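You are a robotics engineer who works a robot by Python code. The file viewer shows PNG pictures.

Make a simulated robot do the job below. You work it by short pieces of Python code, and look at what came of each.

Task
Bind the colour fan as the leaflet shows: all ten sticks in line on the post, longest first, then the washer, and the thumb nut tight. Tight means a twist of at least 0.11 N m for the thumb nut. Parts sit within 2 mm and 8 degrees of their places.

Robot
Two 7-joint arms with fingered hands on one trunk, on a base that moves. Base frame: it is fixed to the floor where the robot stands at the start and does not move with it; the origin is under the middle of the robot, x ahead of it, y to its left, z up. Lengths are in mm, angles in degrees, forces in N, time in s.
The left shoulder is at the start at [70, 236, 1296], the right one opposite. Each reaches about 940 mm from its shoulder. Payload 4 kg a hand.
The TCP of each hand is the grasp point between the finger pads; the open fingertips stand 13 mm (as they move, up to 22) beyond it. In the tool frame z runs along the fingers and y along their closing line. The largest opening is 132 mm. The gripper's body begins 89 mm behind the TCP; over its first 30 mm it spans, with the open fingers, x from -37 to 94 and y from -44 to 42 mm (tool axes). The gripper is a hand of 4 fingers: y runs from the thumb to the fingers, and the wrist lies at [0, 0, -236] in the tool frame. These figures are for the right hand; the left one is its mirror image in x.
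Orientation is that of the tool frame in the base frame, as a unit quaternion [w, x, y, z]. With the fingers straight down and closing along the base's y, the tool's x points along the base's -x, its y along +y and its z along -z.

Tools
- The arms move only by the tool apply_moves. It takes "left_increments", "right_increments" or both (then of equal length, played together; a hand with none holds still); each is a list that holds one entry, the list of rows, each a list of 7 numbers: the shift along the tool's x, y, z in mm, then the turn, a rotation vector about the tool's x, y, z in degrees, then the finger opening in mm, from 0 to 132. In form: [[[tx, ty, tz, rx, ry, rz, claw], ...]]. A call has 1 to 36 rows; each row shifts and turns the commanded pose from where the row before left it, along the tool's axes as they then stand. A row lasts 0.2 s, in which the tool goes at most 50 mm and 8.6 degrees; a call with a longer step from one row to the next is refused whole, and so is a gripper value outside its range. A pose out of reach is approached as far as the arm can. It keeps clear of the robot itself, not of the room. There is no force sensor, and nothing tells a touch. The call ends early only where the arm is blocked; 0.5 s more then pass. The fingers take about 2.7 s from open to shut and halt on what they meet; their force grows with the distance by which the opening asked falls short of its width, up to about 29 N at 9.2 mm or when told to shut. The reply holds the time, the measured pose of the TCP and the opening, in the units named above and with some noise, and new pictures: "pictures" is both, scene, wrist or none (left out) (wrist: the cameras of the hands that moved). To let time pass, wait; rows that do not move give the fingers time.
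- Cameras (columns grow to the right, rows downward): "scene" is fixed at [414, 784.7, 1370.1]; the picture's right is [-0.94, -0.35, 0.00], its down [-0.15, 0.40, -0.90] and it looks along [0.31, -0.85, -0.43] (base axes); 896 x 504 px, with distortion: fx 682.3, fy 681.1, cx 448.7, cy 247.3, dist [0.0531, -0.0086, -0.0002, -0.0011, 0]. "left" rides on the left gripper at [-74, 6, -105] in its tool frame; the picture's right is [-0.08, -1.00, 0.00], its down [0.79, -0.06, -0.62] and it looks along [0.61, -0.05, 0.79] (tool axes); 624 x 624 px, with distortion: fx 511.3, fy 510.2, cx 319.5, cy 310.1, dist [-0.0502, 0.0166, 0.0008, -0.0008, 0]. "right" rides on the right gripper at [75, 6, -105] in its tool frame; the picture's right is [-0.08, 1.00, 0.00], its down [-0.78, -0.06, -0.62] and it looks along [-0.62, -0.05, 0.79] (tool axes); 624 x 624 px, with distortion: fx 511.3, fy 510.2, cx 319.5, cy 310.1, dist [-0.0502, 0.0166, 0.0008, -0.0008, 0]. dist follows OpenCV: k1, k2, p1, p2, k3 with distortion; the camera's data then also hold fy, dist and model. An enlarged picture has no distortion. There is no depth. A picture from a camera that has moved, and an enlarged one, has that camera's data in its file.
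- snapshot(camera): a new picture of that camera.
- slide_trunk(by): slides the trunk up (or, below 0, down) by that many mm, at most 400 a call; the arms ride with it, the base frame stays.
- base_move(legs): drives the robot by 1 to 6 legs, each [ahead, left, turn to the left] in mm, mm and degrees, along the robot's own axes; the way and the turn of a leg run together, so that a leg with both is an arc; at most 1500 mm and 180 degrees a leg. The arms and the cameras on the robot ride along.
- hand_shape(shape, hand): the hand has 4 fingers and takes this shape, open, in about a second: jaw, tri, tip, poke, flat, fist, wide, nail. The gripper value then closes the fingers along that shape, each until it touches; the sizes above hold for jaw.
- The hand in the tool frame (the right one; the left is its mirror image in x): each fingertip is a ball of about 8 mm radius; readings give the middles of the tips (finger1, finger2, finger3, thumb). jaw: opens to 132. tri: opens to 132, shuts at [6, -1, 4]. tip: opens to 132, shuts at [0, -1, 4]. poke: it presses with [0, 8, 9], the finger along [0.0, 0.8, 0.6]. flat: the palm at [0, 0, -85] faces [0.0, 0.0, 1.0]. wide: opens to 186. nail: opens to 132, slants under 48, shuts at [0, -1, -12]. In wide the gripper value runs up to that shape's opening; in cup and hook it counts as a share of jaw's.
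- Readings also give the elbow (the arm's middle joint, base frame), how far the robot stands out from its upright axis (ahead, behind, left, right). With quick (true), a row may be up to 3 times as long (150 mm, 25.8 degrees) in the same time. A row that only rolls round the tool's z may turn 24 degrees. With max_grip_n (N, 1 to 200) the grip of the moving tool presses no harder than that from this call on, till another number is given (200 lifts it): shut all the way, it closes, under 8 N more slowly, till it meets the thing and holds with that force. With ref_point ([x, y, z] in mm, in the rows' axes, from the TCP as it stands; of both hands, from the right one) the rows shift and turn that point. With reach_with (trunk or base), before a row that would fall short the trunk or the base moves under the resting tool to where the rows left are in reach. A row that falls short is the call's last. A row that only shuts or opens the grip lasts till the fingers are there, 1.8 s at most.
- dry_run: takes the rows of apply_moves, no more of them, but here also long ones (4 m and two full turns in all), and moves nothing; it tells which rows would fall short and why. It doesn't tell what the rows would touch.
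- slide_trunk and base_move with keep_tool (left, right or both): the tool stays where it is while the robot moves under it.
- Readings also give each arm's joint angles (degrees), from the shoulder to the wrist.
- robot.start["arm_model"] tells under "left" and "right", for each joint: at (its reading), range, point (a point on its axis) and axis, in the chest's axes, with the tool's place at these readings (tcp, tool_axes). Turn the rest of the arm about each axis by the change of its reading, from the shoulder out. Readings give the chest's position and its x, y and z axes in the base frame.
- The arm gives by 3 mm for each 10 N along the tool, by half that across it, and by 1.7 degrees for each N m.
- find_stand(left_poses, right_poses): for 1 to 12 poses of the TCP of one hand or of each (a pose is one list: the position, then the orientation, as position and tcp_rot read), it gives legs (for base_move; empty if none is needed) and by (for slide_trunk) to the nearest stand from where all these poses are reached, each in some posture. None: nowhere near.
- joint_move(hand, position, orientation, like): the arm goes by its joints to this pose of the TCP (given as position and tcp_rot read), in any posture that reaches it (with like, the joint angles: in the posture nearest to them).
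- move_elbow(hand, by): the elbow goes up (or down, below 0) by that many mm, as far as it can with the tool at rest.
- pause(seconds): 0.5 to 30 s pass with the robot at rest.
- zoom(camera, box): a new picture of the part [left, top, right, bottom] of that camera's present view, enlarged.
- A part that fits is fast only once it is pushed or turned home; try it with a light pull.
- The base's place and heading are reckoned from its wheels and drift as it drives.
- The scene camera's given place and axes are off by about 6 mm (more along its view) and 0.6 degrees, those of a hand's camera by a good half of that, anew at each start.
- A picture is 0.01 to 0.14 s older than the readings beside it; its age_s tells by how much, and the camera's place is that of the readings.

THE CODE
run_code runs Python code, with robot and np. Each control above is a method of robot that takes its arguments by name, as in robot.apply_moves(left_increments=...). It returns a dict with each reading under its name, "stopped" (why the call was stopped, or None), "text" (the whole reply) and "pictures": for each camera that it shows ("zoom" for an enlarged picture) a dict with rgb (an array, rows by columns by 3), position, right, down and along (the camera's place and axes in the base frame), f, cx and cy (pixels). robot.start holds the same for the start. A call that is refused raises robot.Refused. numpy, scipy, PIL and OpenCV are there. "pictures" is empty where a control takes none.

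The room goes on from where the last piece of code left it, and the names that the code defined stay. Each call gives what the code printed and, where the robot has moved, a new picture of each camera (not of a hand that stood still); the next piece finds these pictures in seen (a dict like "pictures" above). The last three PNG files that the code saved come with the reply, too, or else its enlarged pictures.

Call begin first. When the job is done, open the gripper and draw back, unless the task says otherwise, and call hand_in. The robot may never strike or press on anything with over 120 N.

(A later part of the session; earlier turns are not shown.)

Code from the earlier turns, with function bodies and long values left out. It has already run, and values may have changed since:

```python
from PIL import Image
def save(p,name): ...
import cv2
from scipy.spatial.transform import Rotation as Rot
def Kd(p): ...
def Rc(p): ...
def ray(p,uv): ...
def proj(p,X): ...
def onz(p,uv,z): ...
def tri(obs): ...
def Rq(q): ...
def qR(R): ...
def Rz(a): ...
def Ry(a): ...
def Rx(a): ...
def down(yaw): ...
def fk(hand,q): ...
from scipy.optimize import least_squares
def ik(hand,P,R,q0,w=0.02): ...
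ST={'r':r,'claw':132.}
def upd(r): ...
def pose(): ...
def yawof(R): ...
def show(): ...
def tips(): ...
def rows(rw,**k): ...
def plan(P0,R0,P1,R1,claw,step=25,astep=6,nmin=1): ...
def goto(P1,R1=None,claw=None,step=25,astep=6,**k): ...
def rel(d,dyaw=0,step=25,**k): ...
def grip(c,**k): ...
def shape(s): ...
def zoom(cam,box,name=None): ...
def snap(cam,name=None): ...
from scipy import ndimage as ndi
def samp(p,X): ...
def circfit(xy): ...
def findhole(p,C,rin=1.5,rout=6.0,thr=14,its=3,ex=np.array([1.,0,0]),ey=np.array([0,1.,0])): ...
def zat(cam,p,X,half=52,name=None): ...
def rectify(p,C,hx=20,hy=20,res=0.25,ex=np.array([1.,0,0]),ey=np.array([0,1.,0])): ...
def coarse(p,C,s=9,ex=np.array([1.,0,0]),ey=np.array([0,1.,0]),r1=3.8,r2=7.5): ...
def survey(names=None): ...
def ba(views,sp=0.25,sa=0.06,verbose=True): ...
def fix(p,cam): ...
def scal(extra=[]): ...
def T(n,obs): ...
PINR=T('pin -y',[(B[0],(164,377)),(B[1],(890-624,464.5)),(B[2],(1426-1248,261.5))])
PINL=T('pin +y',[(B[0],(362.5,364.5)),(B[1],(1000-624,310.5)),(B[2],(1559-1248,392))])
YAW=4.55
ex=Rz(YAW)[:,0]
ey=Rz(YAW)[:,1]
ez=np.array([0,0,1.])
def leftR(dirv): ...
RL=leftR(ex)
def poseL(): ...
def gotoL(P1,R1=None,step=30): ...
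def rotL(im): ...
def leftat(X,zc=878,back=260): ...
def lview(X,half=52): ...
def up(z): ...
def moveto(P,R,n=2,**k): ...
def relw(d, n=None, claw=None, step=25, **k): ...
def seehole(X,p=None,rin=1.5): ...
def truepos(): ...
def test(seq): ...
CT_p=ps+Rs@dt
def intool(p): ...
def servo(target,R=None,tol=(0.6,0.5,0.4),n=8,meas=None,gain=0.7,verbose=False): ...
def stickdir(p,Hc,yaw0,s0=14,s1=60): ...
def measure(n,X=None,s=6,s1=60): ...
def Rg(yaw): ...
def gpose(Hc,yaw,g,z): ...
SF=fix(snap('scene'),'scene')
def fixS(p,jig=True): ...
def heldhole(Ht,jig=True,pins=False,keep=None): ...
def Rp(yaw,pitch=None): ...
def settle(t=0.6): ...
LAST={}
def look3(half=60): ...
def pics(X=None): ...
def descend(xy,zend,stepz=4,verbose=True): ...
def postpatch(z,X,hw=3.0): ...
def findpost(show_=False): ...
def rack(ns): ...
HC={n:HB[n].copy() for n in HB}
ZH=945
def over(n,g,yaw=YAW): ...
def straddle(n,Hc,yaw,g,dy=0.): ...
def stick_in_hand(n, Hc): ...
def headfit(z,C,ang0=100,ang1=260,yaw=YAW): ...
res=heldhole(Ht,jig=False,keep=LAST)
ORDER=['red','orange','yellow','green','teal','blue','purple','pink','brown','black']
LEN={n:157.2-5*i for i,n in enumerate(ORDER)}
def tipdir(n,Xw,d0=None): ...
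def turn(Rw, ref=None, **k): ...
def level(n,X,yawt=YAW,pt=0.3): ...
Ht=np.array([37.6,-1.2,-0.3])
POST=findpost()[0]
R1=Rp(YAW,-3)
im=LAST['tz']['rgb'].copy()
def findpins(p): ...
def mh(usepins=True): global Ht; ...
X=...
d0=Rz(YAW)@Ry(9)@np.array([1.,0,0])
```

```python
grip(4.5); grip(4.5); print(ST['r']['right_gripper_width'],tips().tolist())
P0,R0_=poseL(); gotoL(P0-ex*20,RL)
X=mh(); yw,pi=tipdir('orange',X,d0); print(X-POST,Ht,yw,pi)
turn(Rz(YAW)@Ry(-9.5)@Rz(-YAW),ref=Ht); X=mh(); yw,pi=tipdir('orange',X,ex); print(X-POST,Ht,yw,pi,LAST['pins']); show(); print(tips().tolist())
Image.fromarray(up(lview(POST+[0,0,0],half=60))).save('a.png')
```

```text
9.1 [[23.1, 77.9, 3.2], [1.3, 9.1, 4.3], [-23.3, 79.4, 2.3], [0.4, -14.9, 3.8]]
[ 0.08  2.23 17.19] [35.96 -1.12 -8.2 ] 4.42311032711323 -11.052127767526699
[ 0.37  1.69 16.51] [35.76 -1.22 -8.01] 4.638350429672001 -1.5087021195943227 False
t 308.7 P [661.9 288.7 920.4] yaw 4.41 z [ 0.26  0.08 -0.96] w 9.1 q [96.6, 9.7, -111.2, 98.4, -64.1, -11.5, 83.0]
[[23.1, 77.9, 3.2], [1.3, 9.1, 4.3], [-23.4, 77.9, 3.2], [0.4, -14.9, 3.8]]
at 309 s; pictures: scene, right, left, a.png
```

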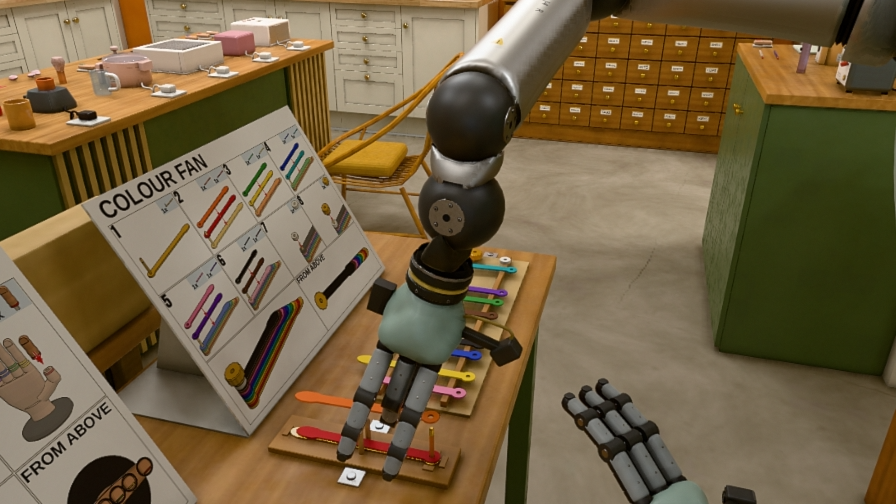

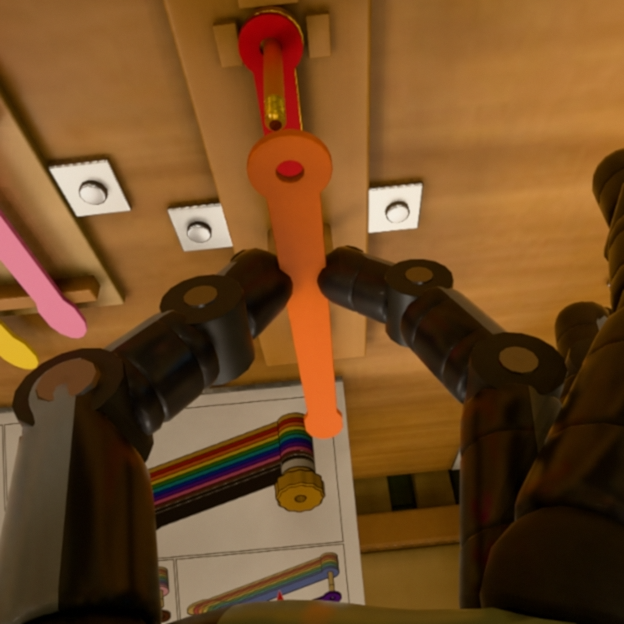

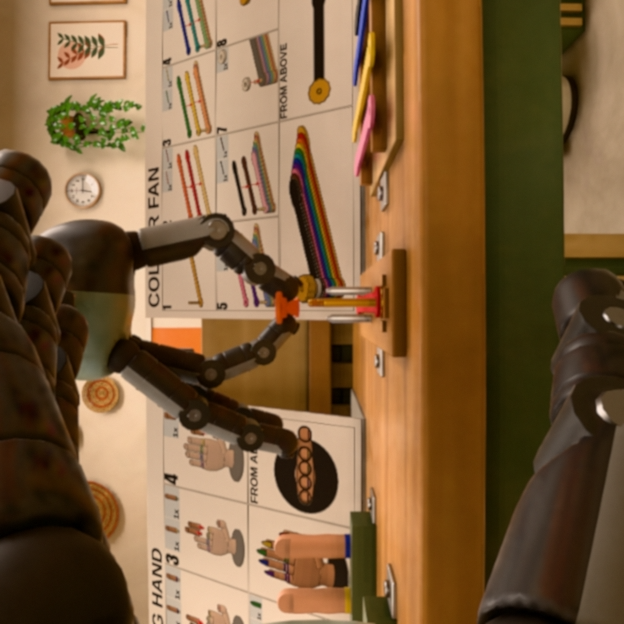

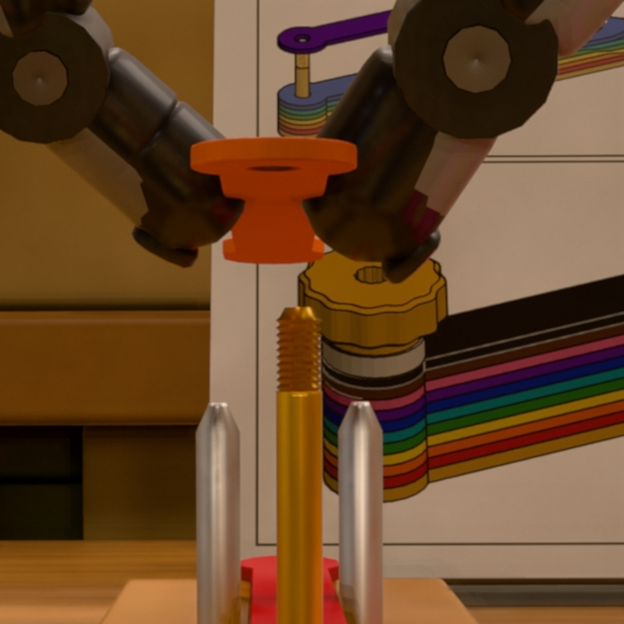

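```python
def lrect(z,C,hy=16,hz=16,res=0.1):
    I,xs,ys=rectify(z,C,hz,hy,res,-ez,-ey); return I.astype(np.float32),xs,ys
Lz=lview(POST,half=60)
# upright (col,row) -> picture (u,v): u=row, v=623-col
o,v=ray(Lz,(307,623-298.3)); Pl=o+v*((POST-o)@ex)/(v@ex); LOFS=Pl-POST; print(LOFS)
LT=lrect(Lz,Pl-[0,0,5.5],2.9,4.5)[0]
def leftpost(z):
    I=lrect(z,POST+LOFS-[0,0,5.5],2.9+5,4.5+5)[0]; m=cv2.matchTemplate(I,LT,cv2.TM_CCOEFF_NORMED); _,mx,_,loc=cv2.minMaxLoc(m)
    return POST+LOFS-ey*(loc[0]-(m.shape[1]-1)/2)*0.1-ez*(loc[1]-(m.shape[0]-1)/2)*0.1,mx
def lefthead(X,rad=8.85,th=2.6,band=0.9):
    z=lview(POST+LOFS,half=60); Pl,mx=leftpost(z); LAST['lz']=z
    C=Pl+ey*((X-POST)@ey)+ez*(X[2]-POST[2]-th/2)
    I,zs,ys=lrect(z,C,rad+4,3.0); I=cv2.GaussianBlur(I,(0,0),1.0)
    g=np.gradient(I,axis=1); g=ndi.uniform_filter1d(g,int(2*band/0.1)+1,axis=0); g=np.linalg.norm(g,axis=2)
    k=int(round(rad/0.1)); c=len(ys)//2; sh=np.arange(-30,31); g=ndi.maximum_filter1d(g,3,axis=1)*0.5+g*0.5
    sc=np.sqrt(g[:,c+sh-k]*g[:,c+sh+k]); sc[abs(zs)>2]=0
    i,j=np.unravel_index(np.argmax(sc),sc.shape)
    return (X-POST)@ey-sh[j]*0.1,sc[i,j],mx,-zs[i]
def mh(useleft=True):
    global Ht
    settle(0.5); res=heldhole(Ht,keep=LAST); z,s=LAST['z'],LAST['s']; X=res[0]
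    o,v=ray(s,proj(s,LAST['f2'][0])); yl=lefthead(X); LAST['yl']=yl; LAST['Xt']=X.copy()
    if yl[1]>2.0 and yl[2]>0.6:
        X=o+v*((POST-o)@ey+yl[0])/(v@ey)
    P,R=pose(); Ht=R.T@(res[0]-z['position'])+CT_p; LAST['X']=X
    return X
X=mh(); print(X-POST,LAST['Xt']-POST,LAST['yl'])
def align(dz,tol=(0.45,0.45,0.8),n=6,X=None):
    for i in range(n+1):
        X=mh() if (X is None or i) else X; e=POST+[0,0,dz]-X; print('  off',-e,'tri',LAST['Xt']-X,np.round(LAST['yl'][1:],2),'Ht',Ht)
        if np.all(abs(e)<=tol) or i==n: break
        relw(e*(1 if np.linalg.norm(e)>1.5 else 0.85),step=3,n=max(2,int(np.ceil(np.linalg.norm(e)/3))))
    return X
X=align(8,tol=(0.9,0.9,1.5),n=2,X=X); X=align(4.5,X=X); print(tipdir('orange',X,ex))
def look3(): Image.fromarray(np.hstack([up(lview(POST+LOFS-[0,0,10],half=60)),LAST['z']['rgb']])).save('a.png')
look3()
```

```text
[-0.11  1.34  0.51]
[-0.04  2.75 17.39] [ 0.33  1.77 16.49] (np.float64(2.7427441592304116), np.float32(27.597805), 0.9912858009338379, np.float64(0.799999999999998))
  off [-0.04  2.75  9.39] tri [ 0.38 -0.97 -0.9 ] [27.6   0.99  0.8 ] Ht [35.78 -1.22 -8.11]
  off [ 0.17 -0.01 -0.01] tri [ 0.41 -1.27 -1.28] [26.75  0.94  1.3 ] Ht [35.3  -1.27 -7.38]
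  off [ 0.17 -0.01  3.49] tri [ 0.41 -1.27 -1.28] [26.75  0.94  1.3 ] Ht [35.3  -1.27 -7.38]
  off [-0.06 -0.45 -0.14] tri [-0.04 -0.4  -0.61] [17.01  0.79  2.  ] Ht [35.23 -1.15 -7.17]
(np.float64(4.5594306632838615), np.float64(-1.7060645492585993))
at 312 s; pictures: scene, right, a.png
```

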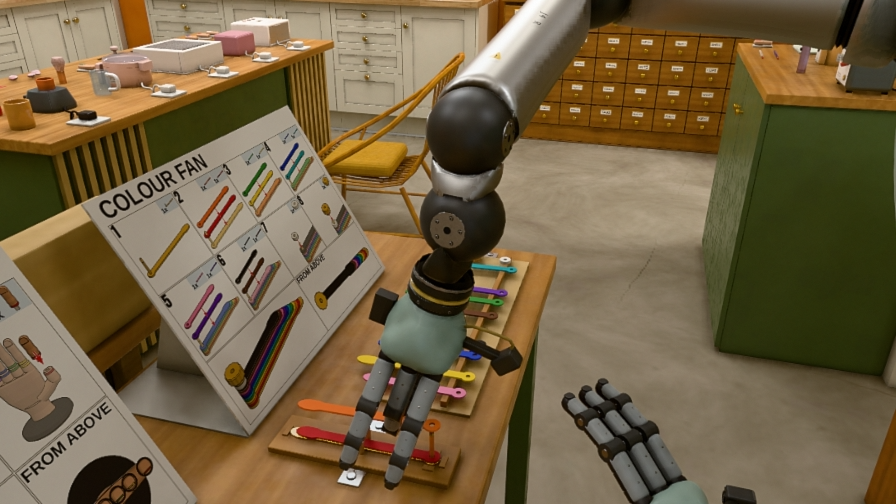

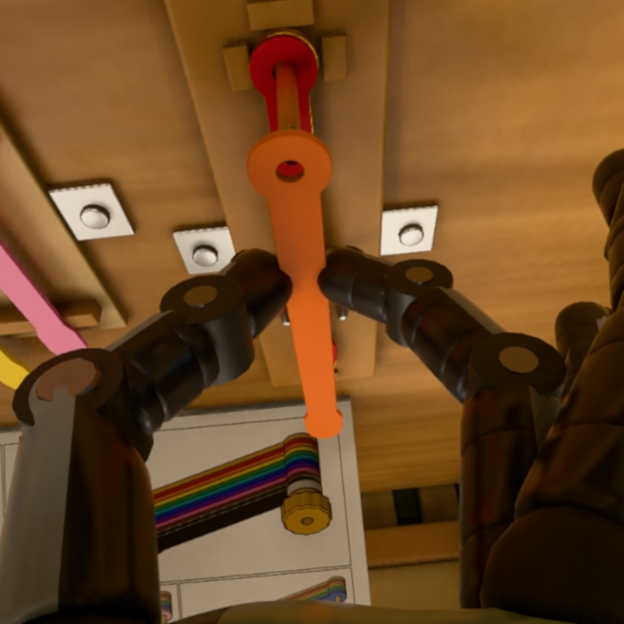

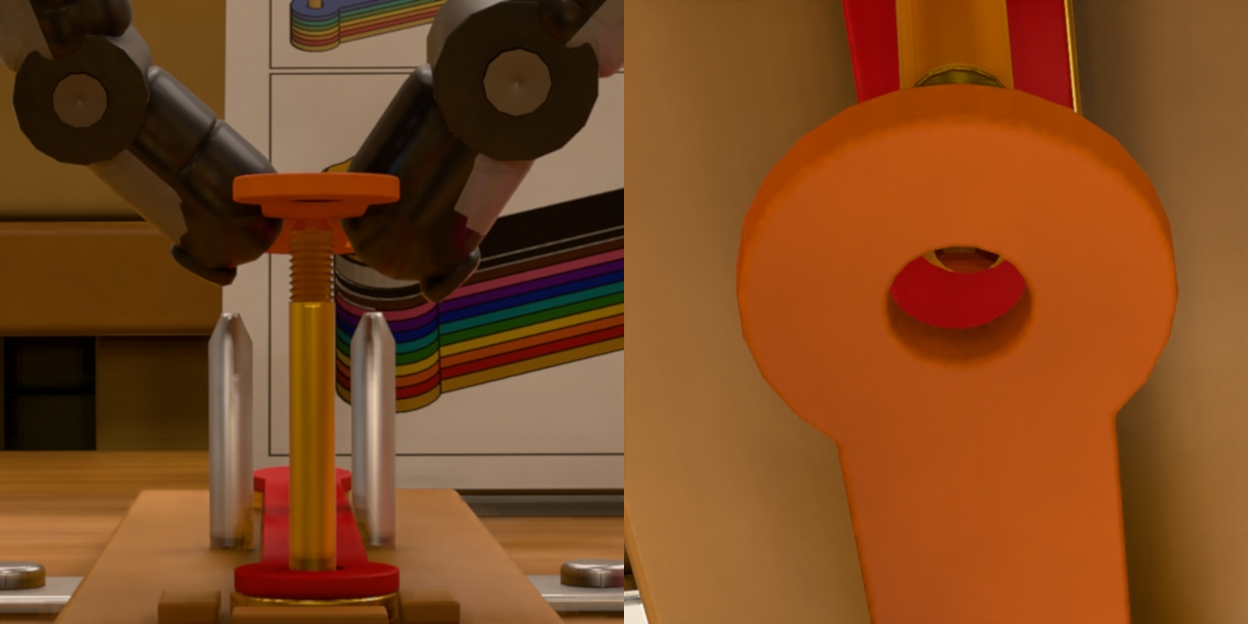

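```python
def headz(X):
    # height of the held head from the scene camera, taking it to be on the post's axis
    s=fixS(zat('scene',SF,POST+[50,5,-15],half=100)); return s
relw([0.05,0.4,-8],n=5); settle(); show()
a=up(lview(POST+LOFS-[0,0,15],half=60)); p=fix(snap('right'),'right'); z=fix(zat('right',p,pose()[0]+pose()[1]@Ht,half=60),'right')
Image.fromarray(np.hstack([a,z['rgb']])).save('a.png')
```

```text
t 313.8 P [663.4 285.7 898.7] yaw 4.41 z [ 0.26  0.08 -0.96] w 9.1 q [94.7, 9.4, -113.3, 97.1, -61.6, -13.1, 81.8]
at 314 s; pictures: scene, right, a.png
```

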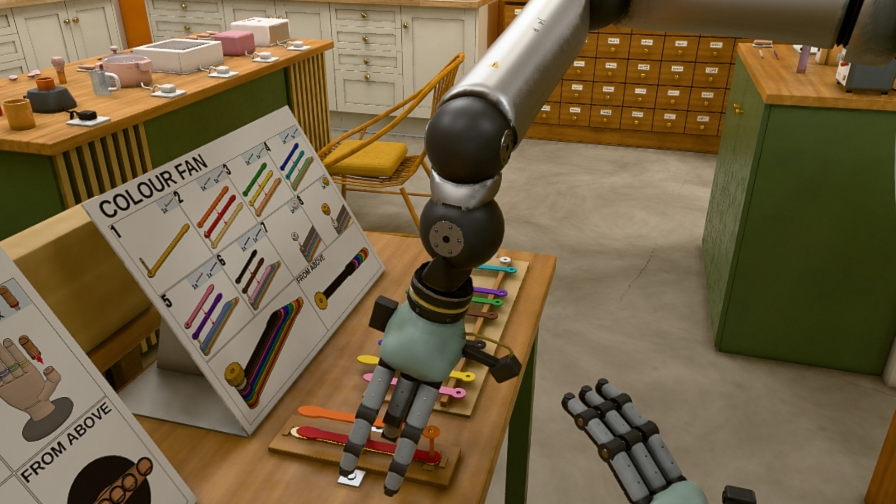

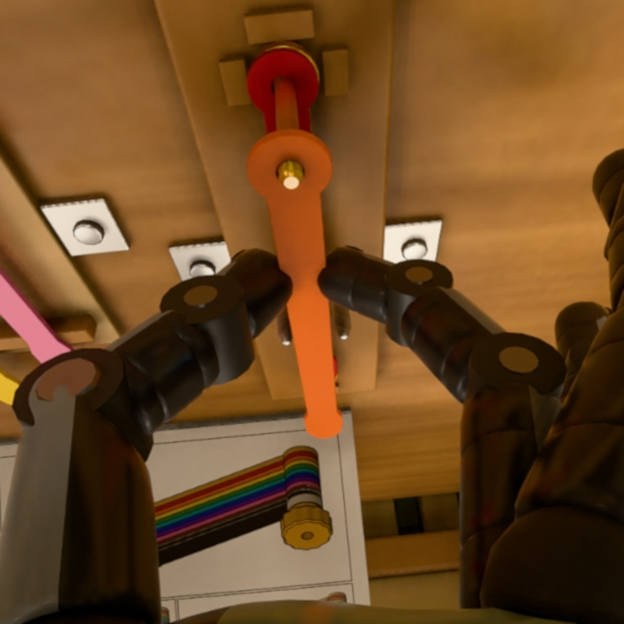

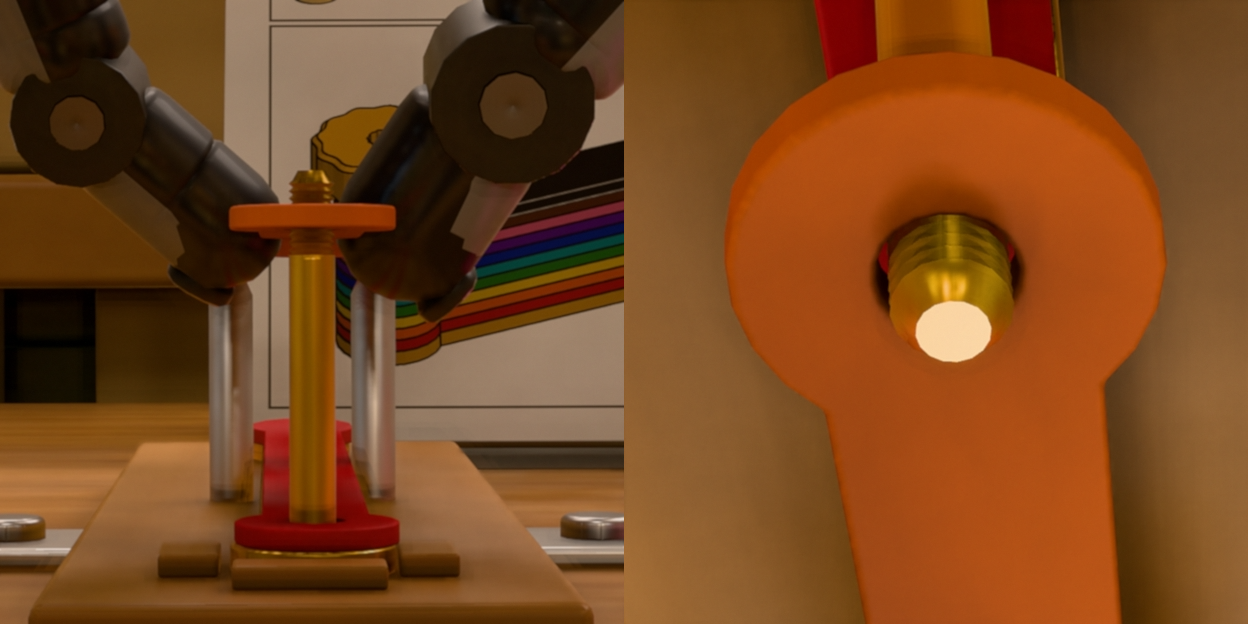

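```python
relw([0,0,-12],n=6); a=up(lview(POST+LOFS-[0,0,25],half=60)); relw([0,0,-12],n=6); settle(); show()
b=up(lview(POST+LOFS-[0,0,25],half=60))
grip(20); grip(20)
c=up(lview(POST+LOFS-[0,0,25],half=60)); Image.fromarray(np.hstack([a,b,c])).save('a.png')
relw([0,0,25],step=8); relw([0,0,50],step=20)
goto([660,200,990],Rg(YAW))
POST=findpost()[0]; print(POST)
zat('scene',SF,POST+[70,5,-25],half=100,name='b.png')
```

```text
t 317.5 P [662.9 286.  876.4] yaw 4.41 z [ 0.26  0.08 -0.96] w 9.1 q [92.2, 8.8, -114.5, 95.2, -59.9, -14.8, 80.4]
[625.9  281.84 902.23]
at 323 s; pictures: scene, right, a.png, b.png
```

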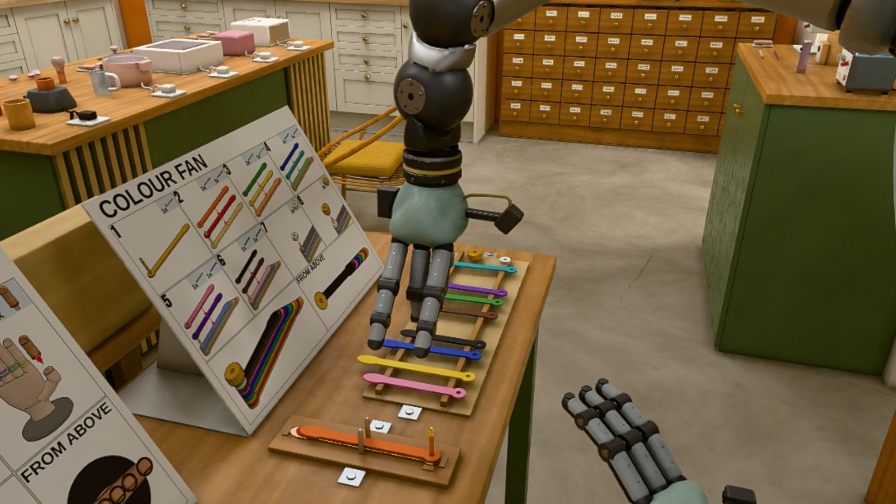

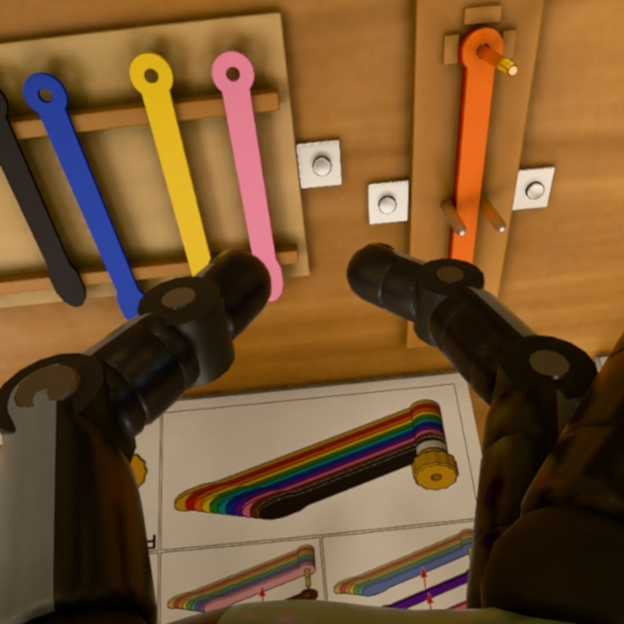

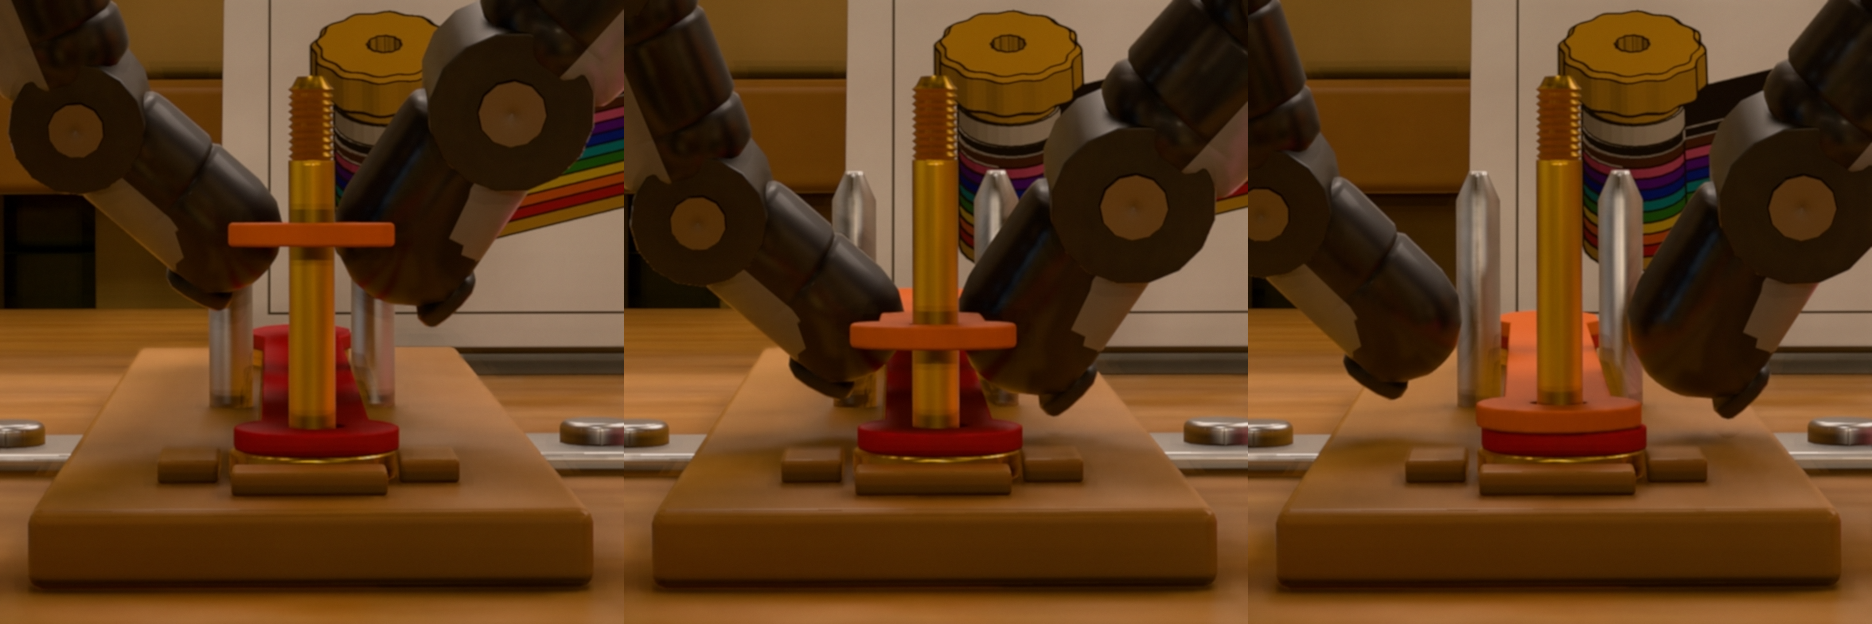

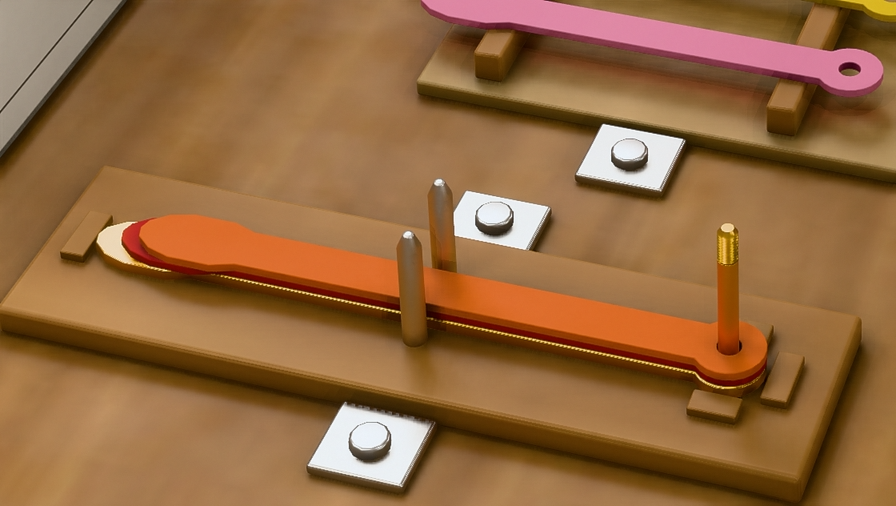

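```python
RH=8.85
def see(n,s=6):
    # stick on the rack -> hole in base axes relative to the TCP (free of the readings' position noise), and yaw
    p=fix(snap('right'),'right'); X=HC[n]; z=fix(zat('right',p,X,half=60),'right'); C,sc=coarse(z,X,s=s); f=findhole(z,C)
    c,r,e=headfit(z,f[0]); P,R=pose(); v=(f[0]-z['position']); k=RH/r
    dz=v[2]*(k-1)
    if abs(dz)>2.5: print('  depth odd',dz); k=1
    else: k=1+(k-1)*0.7
    LAST['p']=p; LAST['z']=z; LAST['hole']=f[0]
    return v*k+R@CT_p,dz
def over(n,g):
    P=pose()[0]
    if P[2]<ZH-8: relw([0,0,ZH-P[2]],step=15)
    Pg=gpose(HC[n],YAW,g,ZH); goto(Pg,Rg(YAW),claw=26,step=35); goto(Pg*[1,1,0]+[0,0,897],Rg(YAW),claw=18,step=15); settle()
    f,d=measure(n,HC[n],s=9,s1=g+10); print(n,f[0],round(f[1],2),np.round(d,2)); HC[n]=f[0]
    P,R=pose(); turn(Rg(d[0])@R.T); settle(0.5)
    return d[0]
def want(yaw,g,h,dy=0):
    # wanted hole position relative to the TCP, h above nail contact
    return -Rz(yaw)[:,0]*g+Rz(yaw)[:,1]*(-0.35-dy)+ez*(-3.55-h)
def straddle(n,yaw,g):
    w,dz=see(n); e=w-want(yaw,g,16); print('  e',e,round(dz,2)); relw(e,step=5); settle(0.5)
    w,dz=see(n); e=w-want(yaw,g,16); print('  e',e,round(dz,2))
    if abs(e@ey)>0.6: relw(e*[1,1,0],n=2); e=e*[0,0,1]
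    relw(e+[0,0,-13],step=3.5); settle(0.5)
    w,dz=see(n); e=w-want(yaw,g,3); print('  e',e,round(dz,2))
    relw(ey*(e@ey)+ez*(e[2]-4.4),n=4); settle(0.5)
    w,dz=see(n); e=w-want(yaw,g,0); print('  final',e,round(dz,2)); return e
def lift(n,g,c=6):
    global Ht
    grip(c); grip(c); print(ST['r']['right_gripper_width'],tips().tolist())
    relw([0,0,8],step=2); relw([0,0,22],step=5); settle()
    Ht=np.array([g,-0.7,1.5]); res=heldhole(Ht,jig=False,keep=LAST); P,R=pose(); Ht=R.T@(res[0]-LAST['z']['position'])+CT_p
    print(res[0],res[1],'Ht',Ht,tipdir(n,res[0]),ST['r']['right_gripper_width'])
G=46
rack(['yellow','pink'])
yaw=over('yellow',G); e=straddle('yellow',yaw,G); save(LAST['p'],'a.png')
if abs(e@ey)<1.2 and abs(e[2])<1.2: lift('yellow',G)
```

```text
yellow 36.0 [-0.   -0.01  0.  ]
pink 45.1 [ 0.07 -0.25  0.  ]
yellow [633.58 139.33 867.47] 2.96 [ 4.81 -0.1  11.75 42.  ]
  e [  1.3    0.09 -10.33] -0.44
  e [-0.42  0.52 -0.73] 0.27
  e [ 0.96 -0.42  0.52] -1.24
  final [0.68 0.41 0.03] 0.05
9.5 [[22.5, 88.3, 0.1], [0.7, 10.6, 4.7], [-23.0, 82.7, 2.1], [-0.1, -13.2, 3.3]]
[634.42 139.6  897.58] 0.7187582312502768 Ht [45.46 -0.96  2.01] (np.float64(5.300856918094251), np.float64(-1.3426816713490868)) 9.1
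at 338 s; pictures: scene, right, a.png
```

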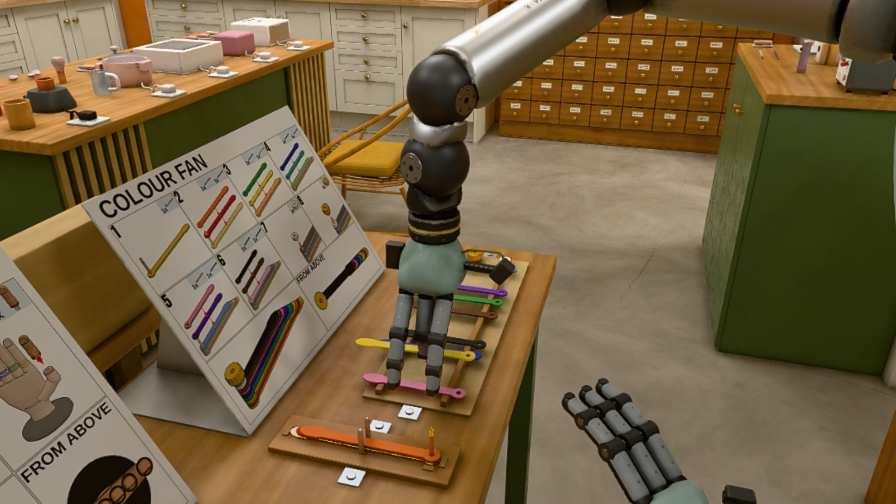

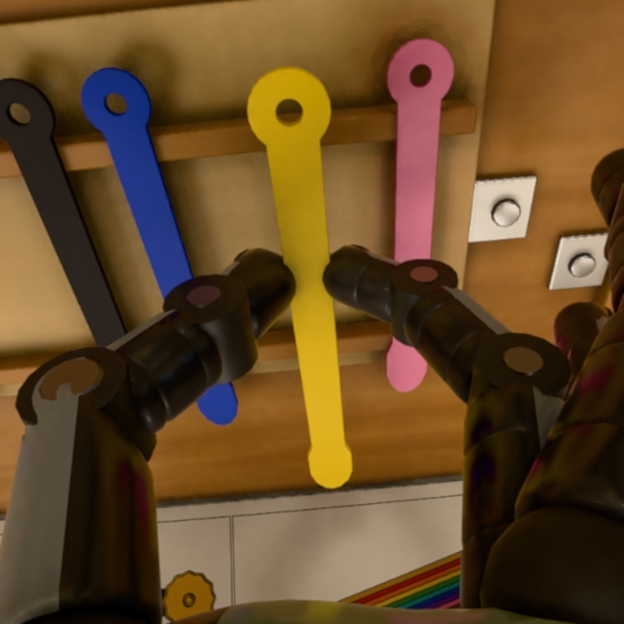

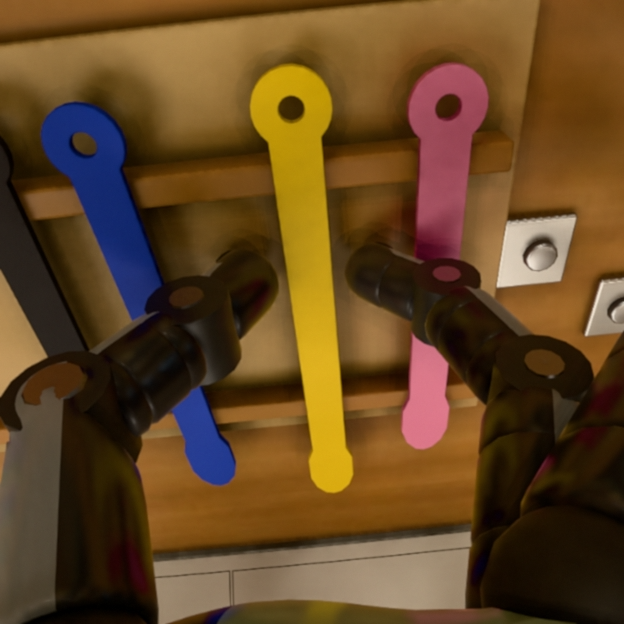

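```python
def carry(n):
    global POST
    POST=findpost()[0]; print('post',POST)
    P,R=pose(); relw([0,0,ZH-P[2]],step=12); R1=Rp(YAW-0.5,-1.5)
    goto(POST+[0,0,42]-R1@Ht,R1,step=25); goto(POST+[0,0,17]-R1@Ht,R1,step=8)
    X=mh(); level(n,X); X=align(8,tol=(0.9,0.9,1.5),n=2); X=align(4.5,X=X); d=tipdir(n,X,ex); print('dir',d,ST['r']['right_gripper_width'],tips()[[1,3],1])
    return X,d
X,d=carry('yellow'); look3()
```

```text
post [625.9  281.84 902.23]
stick yaw 4.19 pitch -0.63
  off [ 0.44 -0.07 11.85] tri [-0.13 -0.81 -0.82] [38.59  0.85  0.8 ] Ht [44.47 -0.56  2.29]
  off [-0.85 -0.65 -0.54] tri [-0.39  0.07 -0.02] [35.74  0.96  0.1 ] Ht [44.78 -0.67  1.05]
  off [-0.85 -0.65  2.96] tri [-0.39  0.07 -0.02] [35.74  0.96  0.1 ] Ht [44.78 -0.67  1.05]
  off [ 0.31 -0.5   0.72] tri [-0.36  0.67  0.59] [35.37  0.97 -0.6 ] Ht [45.25 -0.45  0.57]
  off [ 0.51 -0.11 -0.27] tri [-0.08 -0.11 -0.13] [34.54  0.98  0.2 ] Ht [44.93 -0.73  1.47]
  off [ 0.2   0.61 -0.05] tri [ 0.15 -1.59 -1.57] [36.08  0.96  1.7 ] Ht [44.32 -0.37  2.36]
  off [-0.09  0.6   0.08] tri [ 0.26 -1.58 -1.54] [39.86  0.96  1.5 ] Ht [44.49 -0.35  2.19]
  off [-0.43 -0.43  0.11] tri [-0.83  0.74  0.54] [35.73  0.98 -0.4 ] Ht [45.04 -0.38 -0.06]
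dir (np.float64(4.683736232986143), np.float64(0.022780186668482468)) 9.1 [ 10.6 -13.2]
at 351 s; pictures: scene, right, a.png
```

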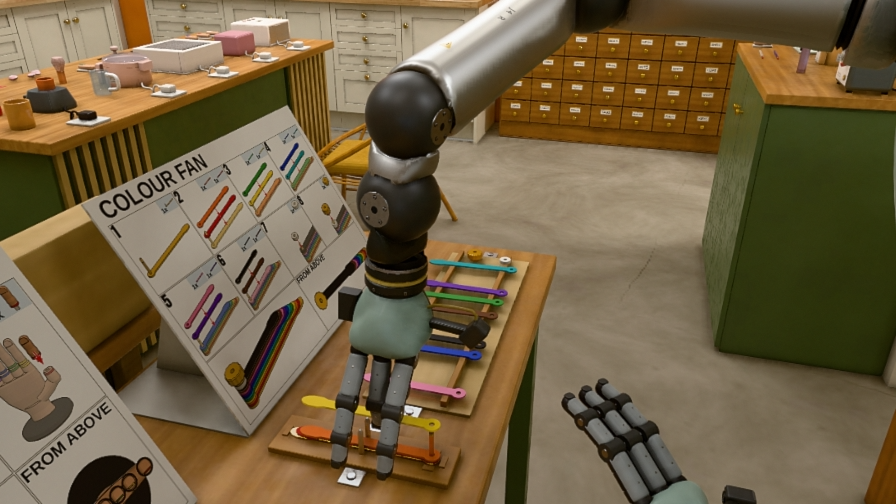

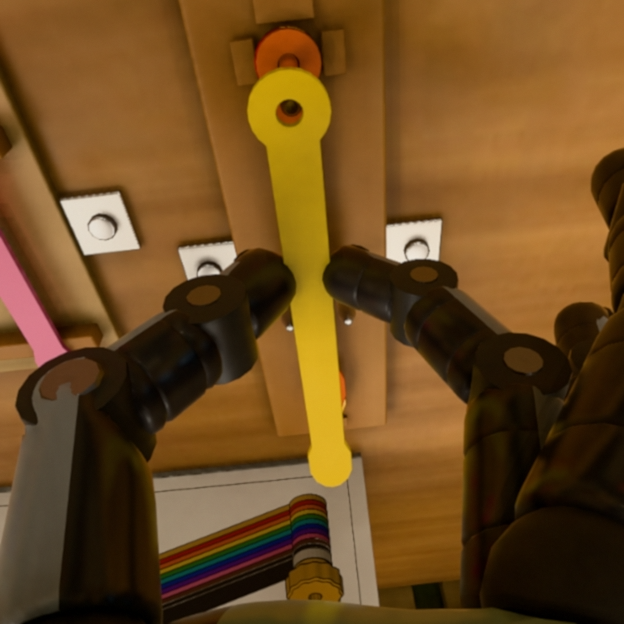

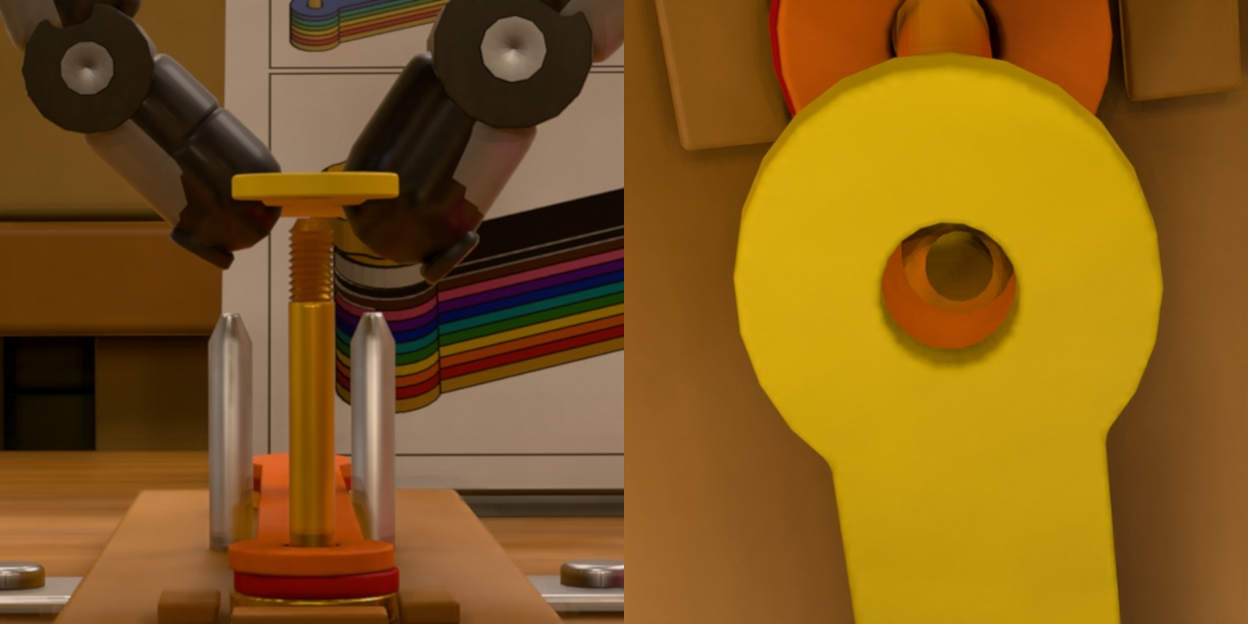

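```python
def tippix(n):
    P,R=pose(); tipdir(n,P+R@Ht,ex); z=LAST['tz']; o,v=ray(z,LAST['tuv']); vc=Rc(z).T@v; return vc[:2]/vc[2]*511
def insert(n,X):
    top=max(861.3+2.6*(ORDER.index(n)+1)+1.8,872.5); t0=tippix(n); e=POST-X; ims=[]
    total=X[2]-top; steps=[8,(total-8)/2,(total-8)/2]
    for i,s in enumerate(steps):
        relw([0.8*e[0]*(i==0),0.8*e[1]*(i==0),-s],n=int(np.ceil(s/1.8))); settle(0.5)
        dt_=tippix(n)-t0; print('  tip moved px',dt_,ST['r']['right_gripper_width'])
        if i in (0,2) or abs(dt_[1])>16: ims.append(up(lview(POST+LOFS-[0,0,20],half=60)))
        if abs(dt_[1])>16:
            Image.fromarray(np.hstack(ims)).save('a.png'); print('tipped; stop'); return False
    grip(20); grip(20); ims.append(up(lview(POST+LOFS-[0,0,20],half=60))); Image.fromarray(np.hstack(ims)).save('a.png')
    relw([0,0,20],step=7); relw([0,0,965-pose()[0][2]],step=20); goto([660,200,990],Rg(YAW))
    zat('scene',SF,POST+[70,5,-25],half=100,name='b.png'); return True
insert('yellow',X)
```

```text
tip moved px [-0.19  0.01] 9.1
  tip moved px [-0.02 -0.13] 9.4
  tip moved px [ 1.05 -0.02] 9.9
at 364 s; pictures: scene, right, a.png, b.png
```

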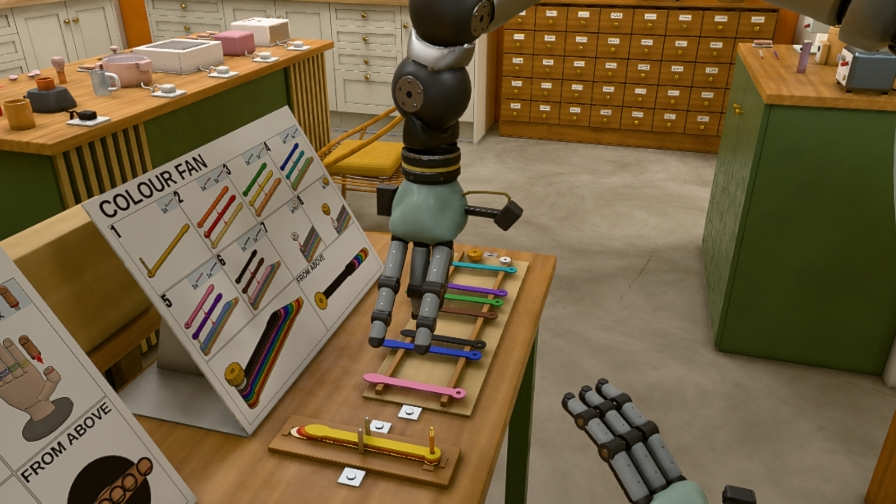

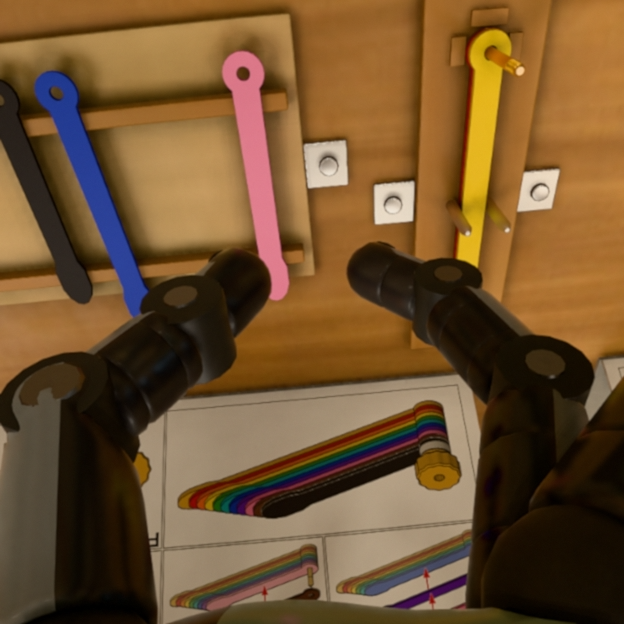

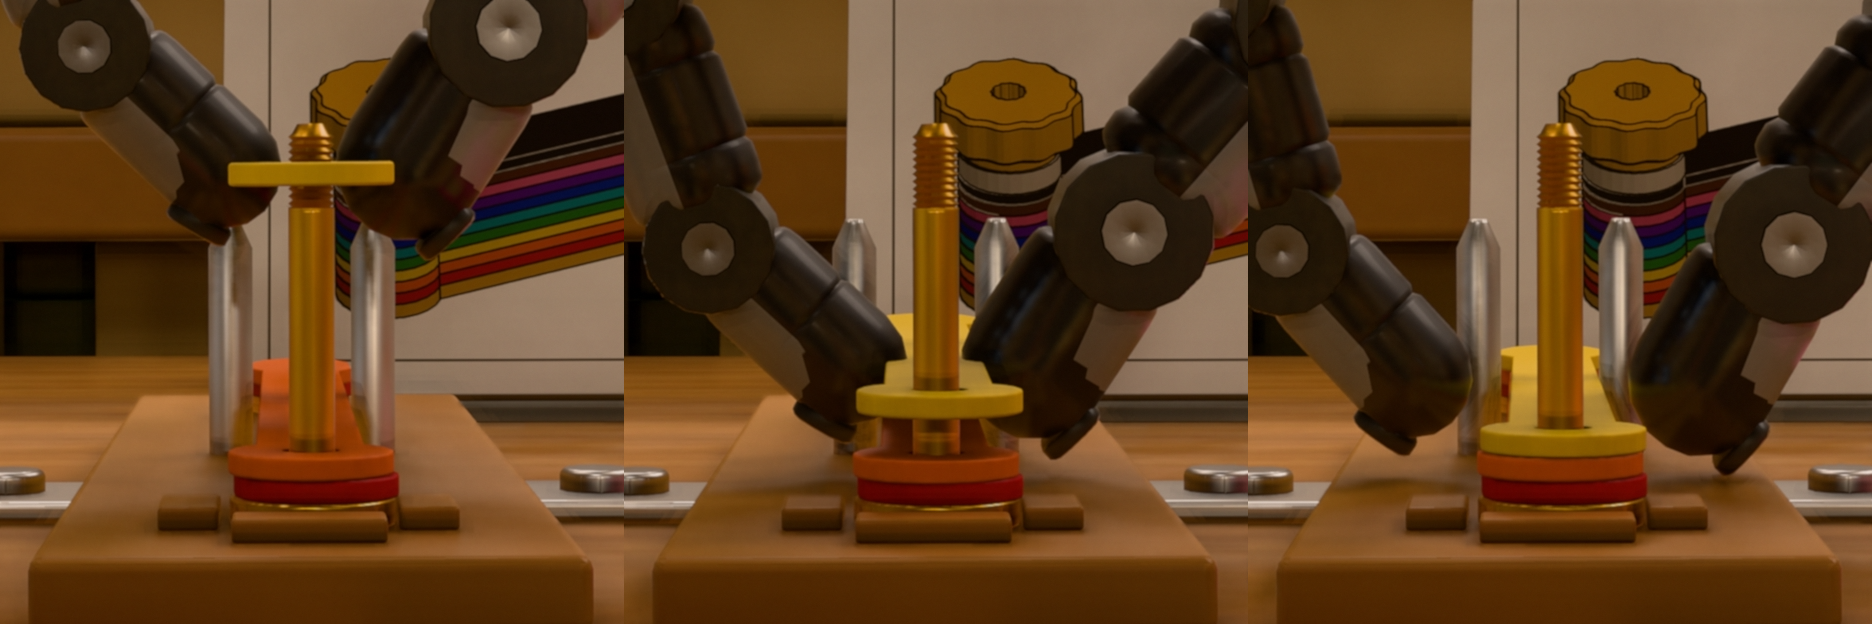

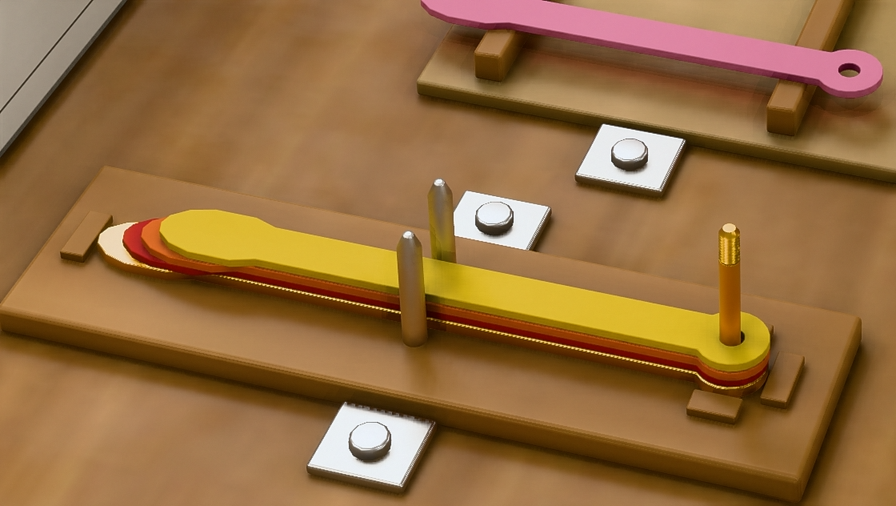

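```python
rack(['green','teal','purple','brown'])
yaw=over('green',G)
def lateral(n,ref,g):
    f,d=measure(n,HC[n],s=9,s1=40); HC[n]=f[0]; Q=f[0]+Rz(d[0])[:,0]*g; return (Q-ref)@ey,d[0]
ref=HC['green']+Rz(yaw)[:,0]*G
for n in ['purple','brown']: print(n,lateral(n,ref,G))
save(snap('right'),'a.png')
```

```text
green 21.9 [ 0.73 -6.06  0.  ]
teal 31.2 [ 0.81 -6.46  0.  ]
purple 25.6 [-0.04  0.07  0.  ]
brown 15.5 [ 0.43 -3.63  0.  ]
green [652.38 -46.82 867.35] 2.96 [ 6.95 -0.04 11.65 37.  ]
purple (np.float64(-31.857667312006562), np.float64(4.430985580498711))
brown (np.float64(37.85115879904753), np.float64(6.183063387003314))
at 369 s; pictures: scene, right, a.png
```

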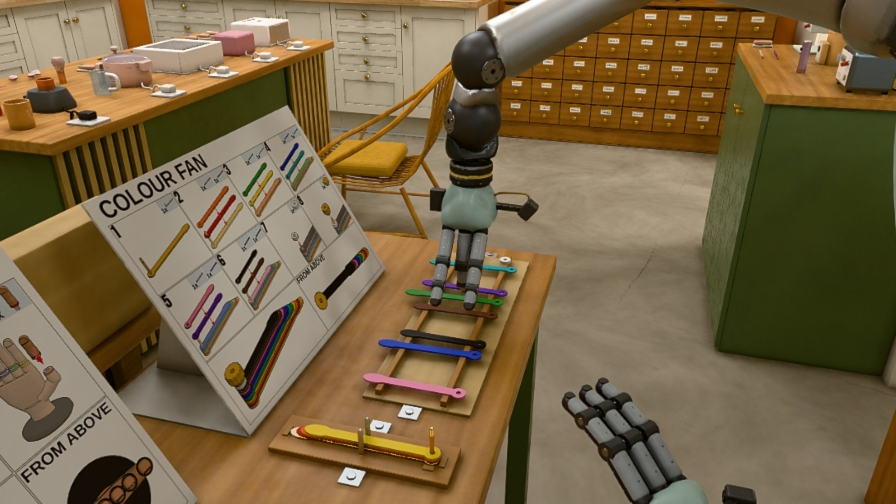

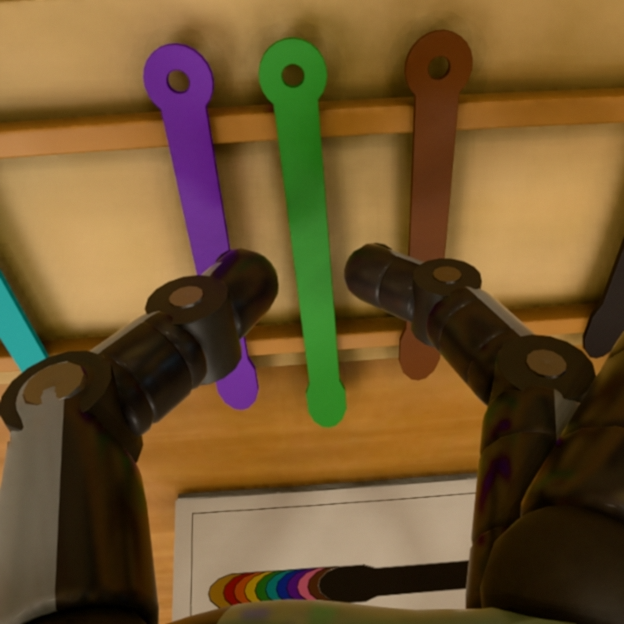

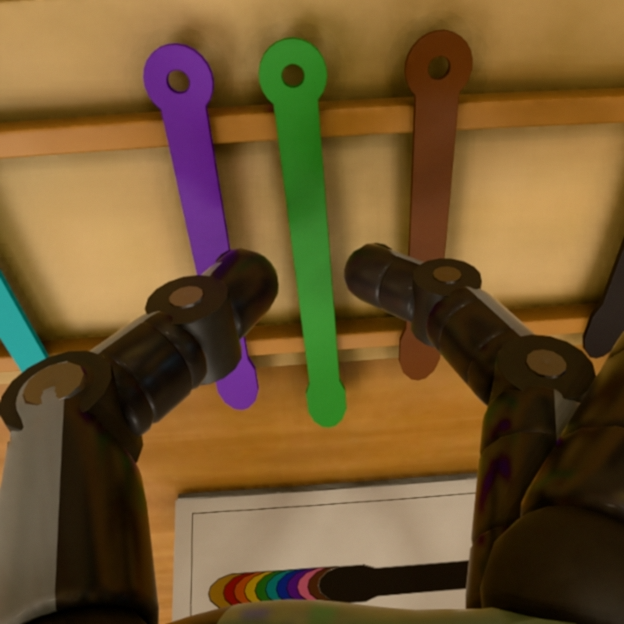

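```python
def straddle(n,yaw,g,dy=0.):
    w,dz=see(n); e=w-want(yaw,g,16,dy); print('  e',e,round(dz,2)); relw(e,step=5); settle(0.5)
    w,dz=see(n); e=w-want(yaw,g,16,dy); print('  e',e,round(dz,2))
    if abs(e@ey)>0.6: relw(e*[1,1,0],n=2); e=e*[0,0,1]
    relw(e+[0,0,-13],step=3.5); settle(0.5)
    w,dz=see(n); e=w-want(yaw,g,3); print('  e',e,round(dz,2))
    if abs(e@ey)>1.2:
        relw(ey*(e@ey),n=3); settle(0.5); w,dz=see(n); e=w-want(yaw,g,3); print('  e',e,round(dz,2))
    relw(ey*(e@ey)+ez*(e[2]-4.4),n=4); settle(0.5)
    w,dz=see(n); e=w-want(yaw,g,0); print('  final',e,round(dz,2)); return e
def pick(n,yaw,g,dy=0.):
    e=straddle(n,yaw,g,dy); save(LAST['p'],'b.png')
    if not(abs(e@ey)<1.3 and abs(e[2])<1.3): print('not centred'); return False
    lift(n,g); return ST['r']['right_gripper_width']>8 and abs(Ht[2])<5
if pick('green',yaw,G,1.8):
    X,d=carry('green'); look3()
```

```text
e [ -0.39   2.91 -11.77] -0.87
  e [ 0.23 -0.01  0.24] -0.73
  e [ 0.09 -1.43 -0.05] 0.15
  e [ 0.16 -0.16 -0.31] 1.35
  final [-0.27  0.63  0.76] -0.29
10.2 [[23.2, 84.2, 1.7], [0.4, 10.9, 4.3], [-23.1, 84.0, 1.1], [0.3, -13.4, 1.5]]
[651.93 -47.94 896.59] 0.6515534352388028 Ht [46.07 -0.98  3.02] (np.float64(7.031546599428484), np.float64(-0.5948409594446918)) 10.0
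post [625.48 281.81 902.23]
stick yaw 4.29 pitch -0.51
  off [ 0.71  1.26 10.95] tri [0.33 0.13 0.19] [12.4   0.86 -0.1 ] Ht [46.13 -0.44  2.04]
  off [-0.14 -0.8   0.08] tri [ 0.1  -1.   -0.97] [13.36  0.91  1.  ] Ht [45.67 -0.27  1.31]
  off [-0.14 -0.8   3.58] tri [ 0.1  -1.   -0.97] [13.36  0.91  1.  ] Ht [45.67 -0.27  1.31]
  off [0.12 0.09 0.25] tri [-0.3  -0.42 -0.49] [13.94  0.95  0.5 ] Ht [45.55 -0.04  0.48]
dir (np.float64(4.397706635233445), np.float64(0.11530028020280679)) 10.1 [ 11.1 -13.1]
at 390 s; pictures: scene, right, b.png, a.png
```

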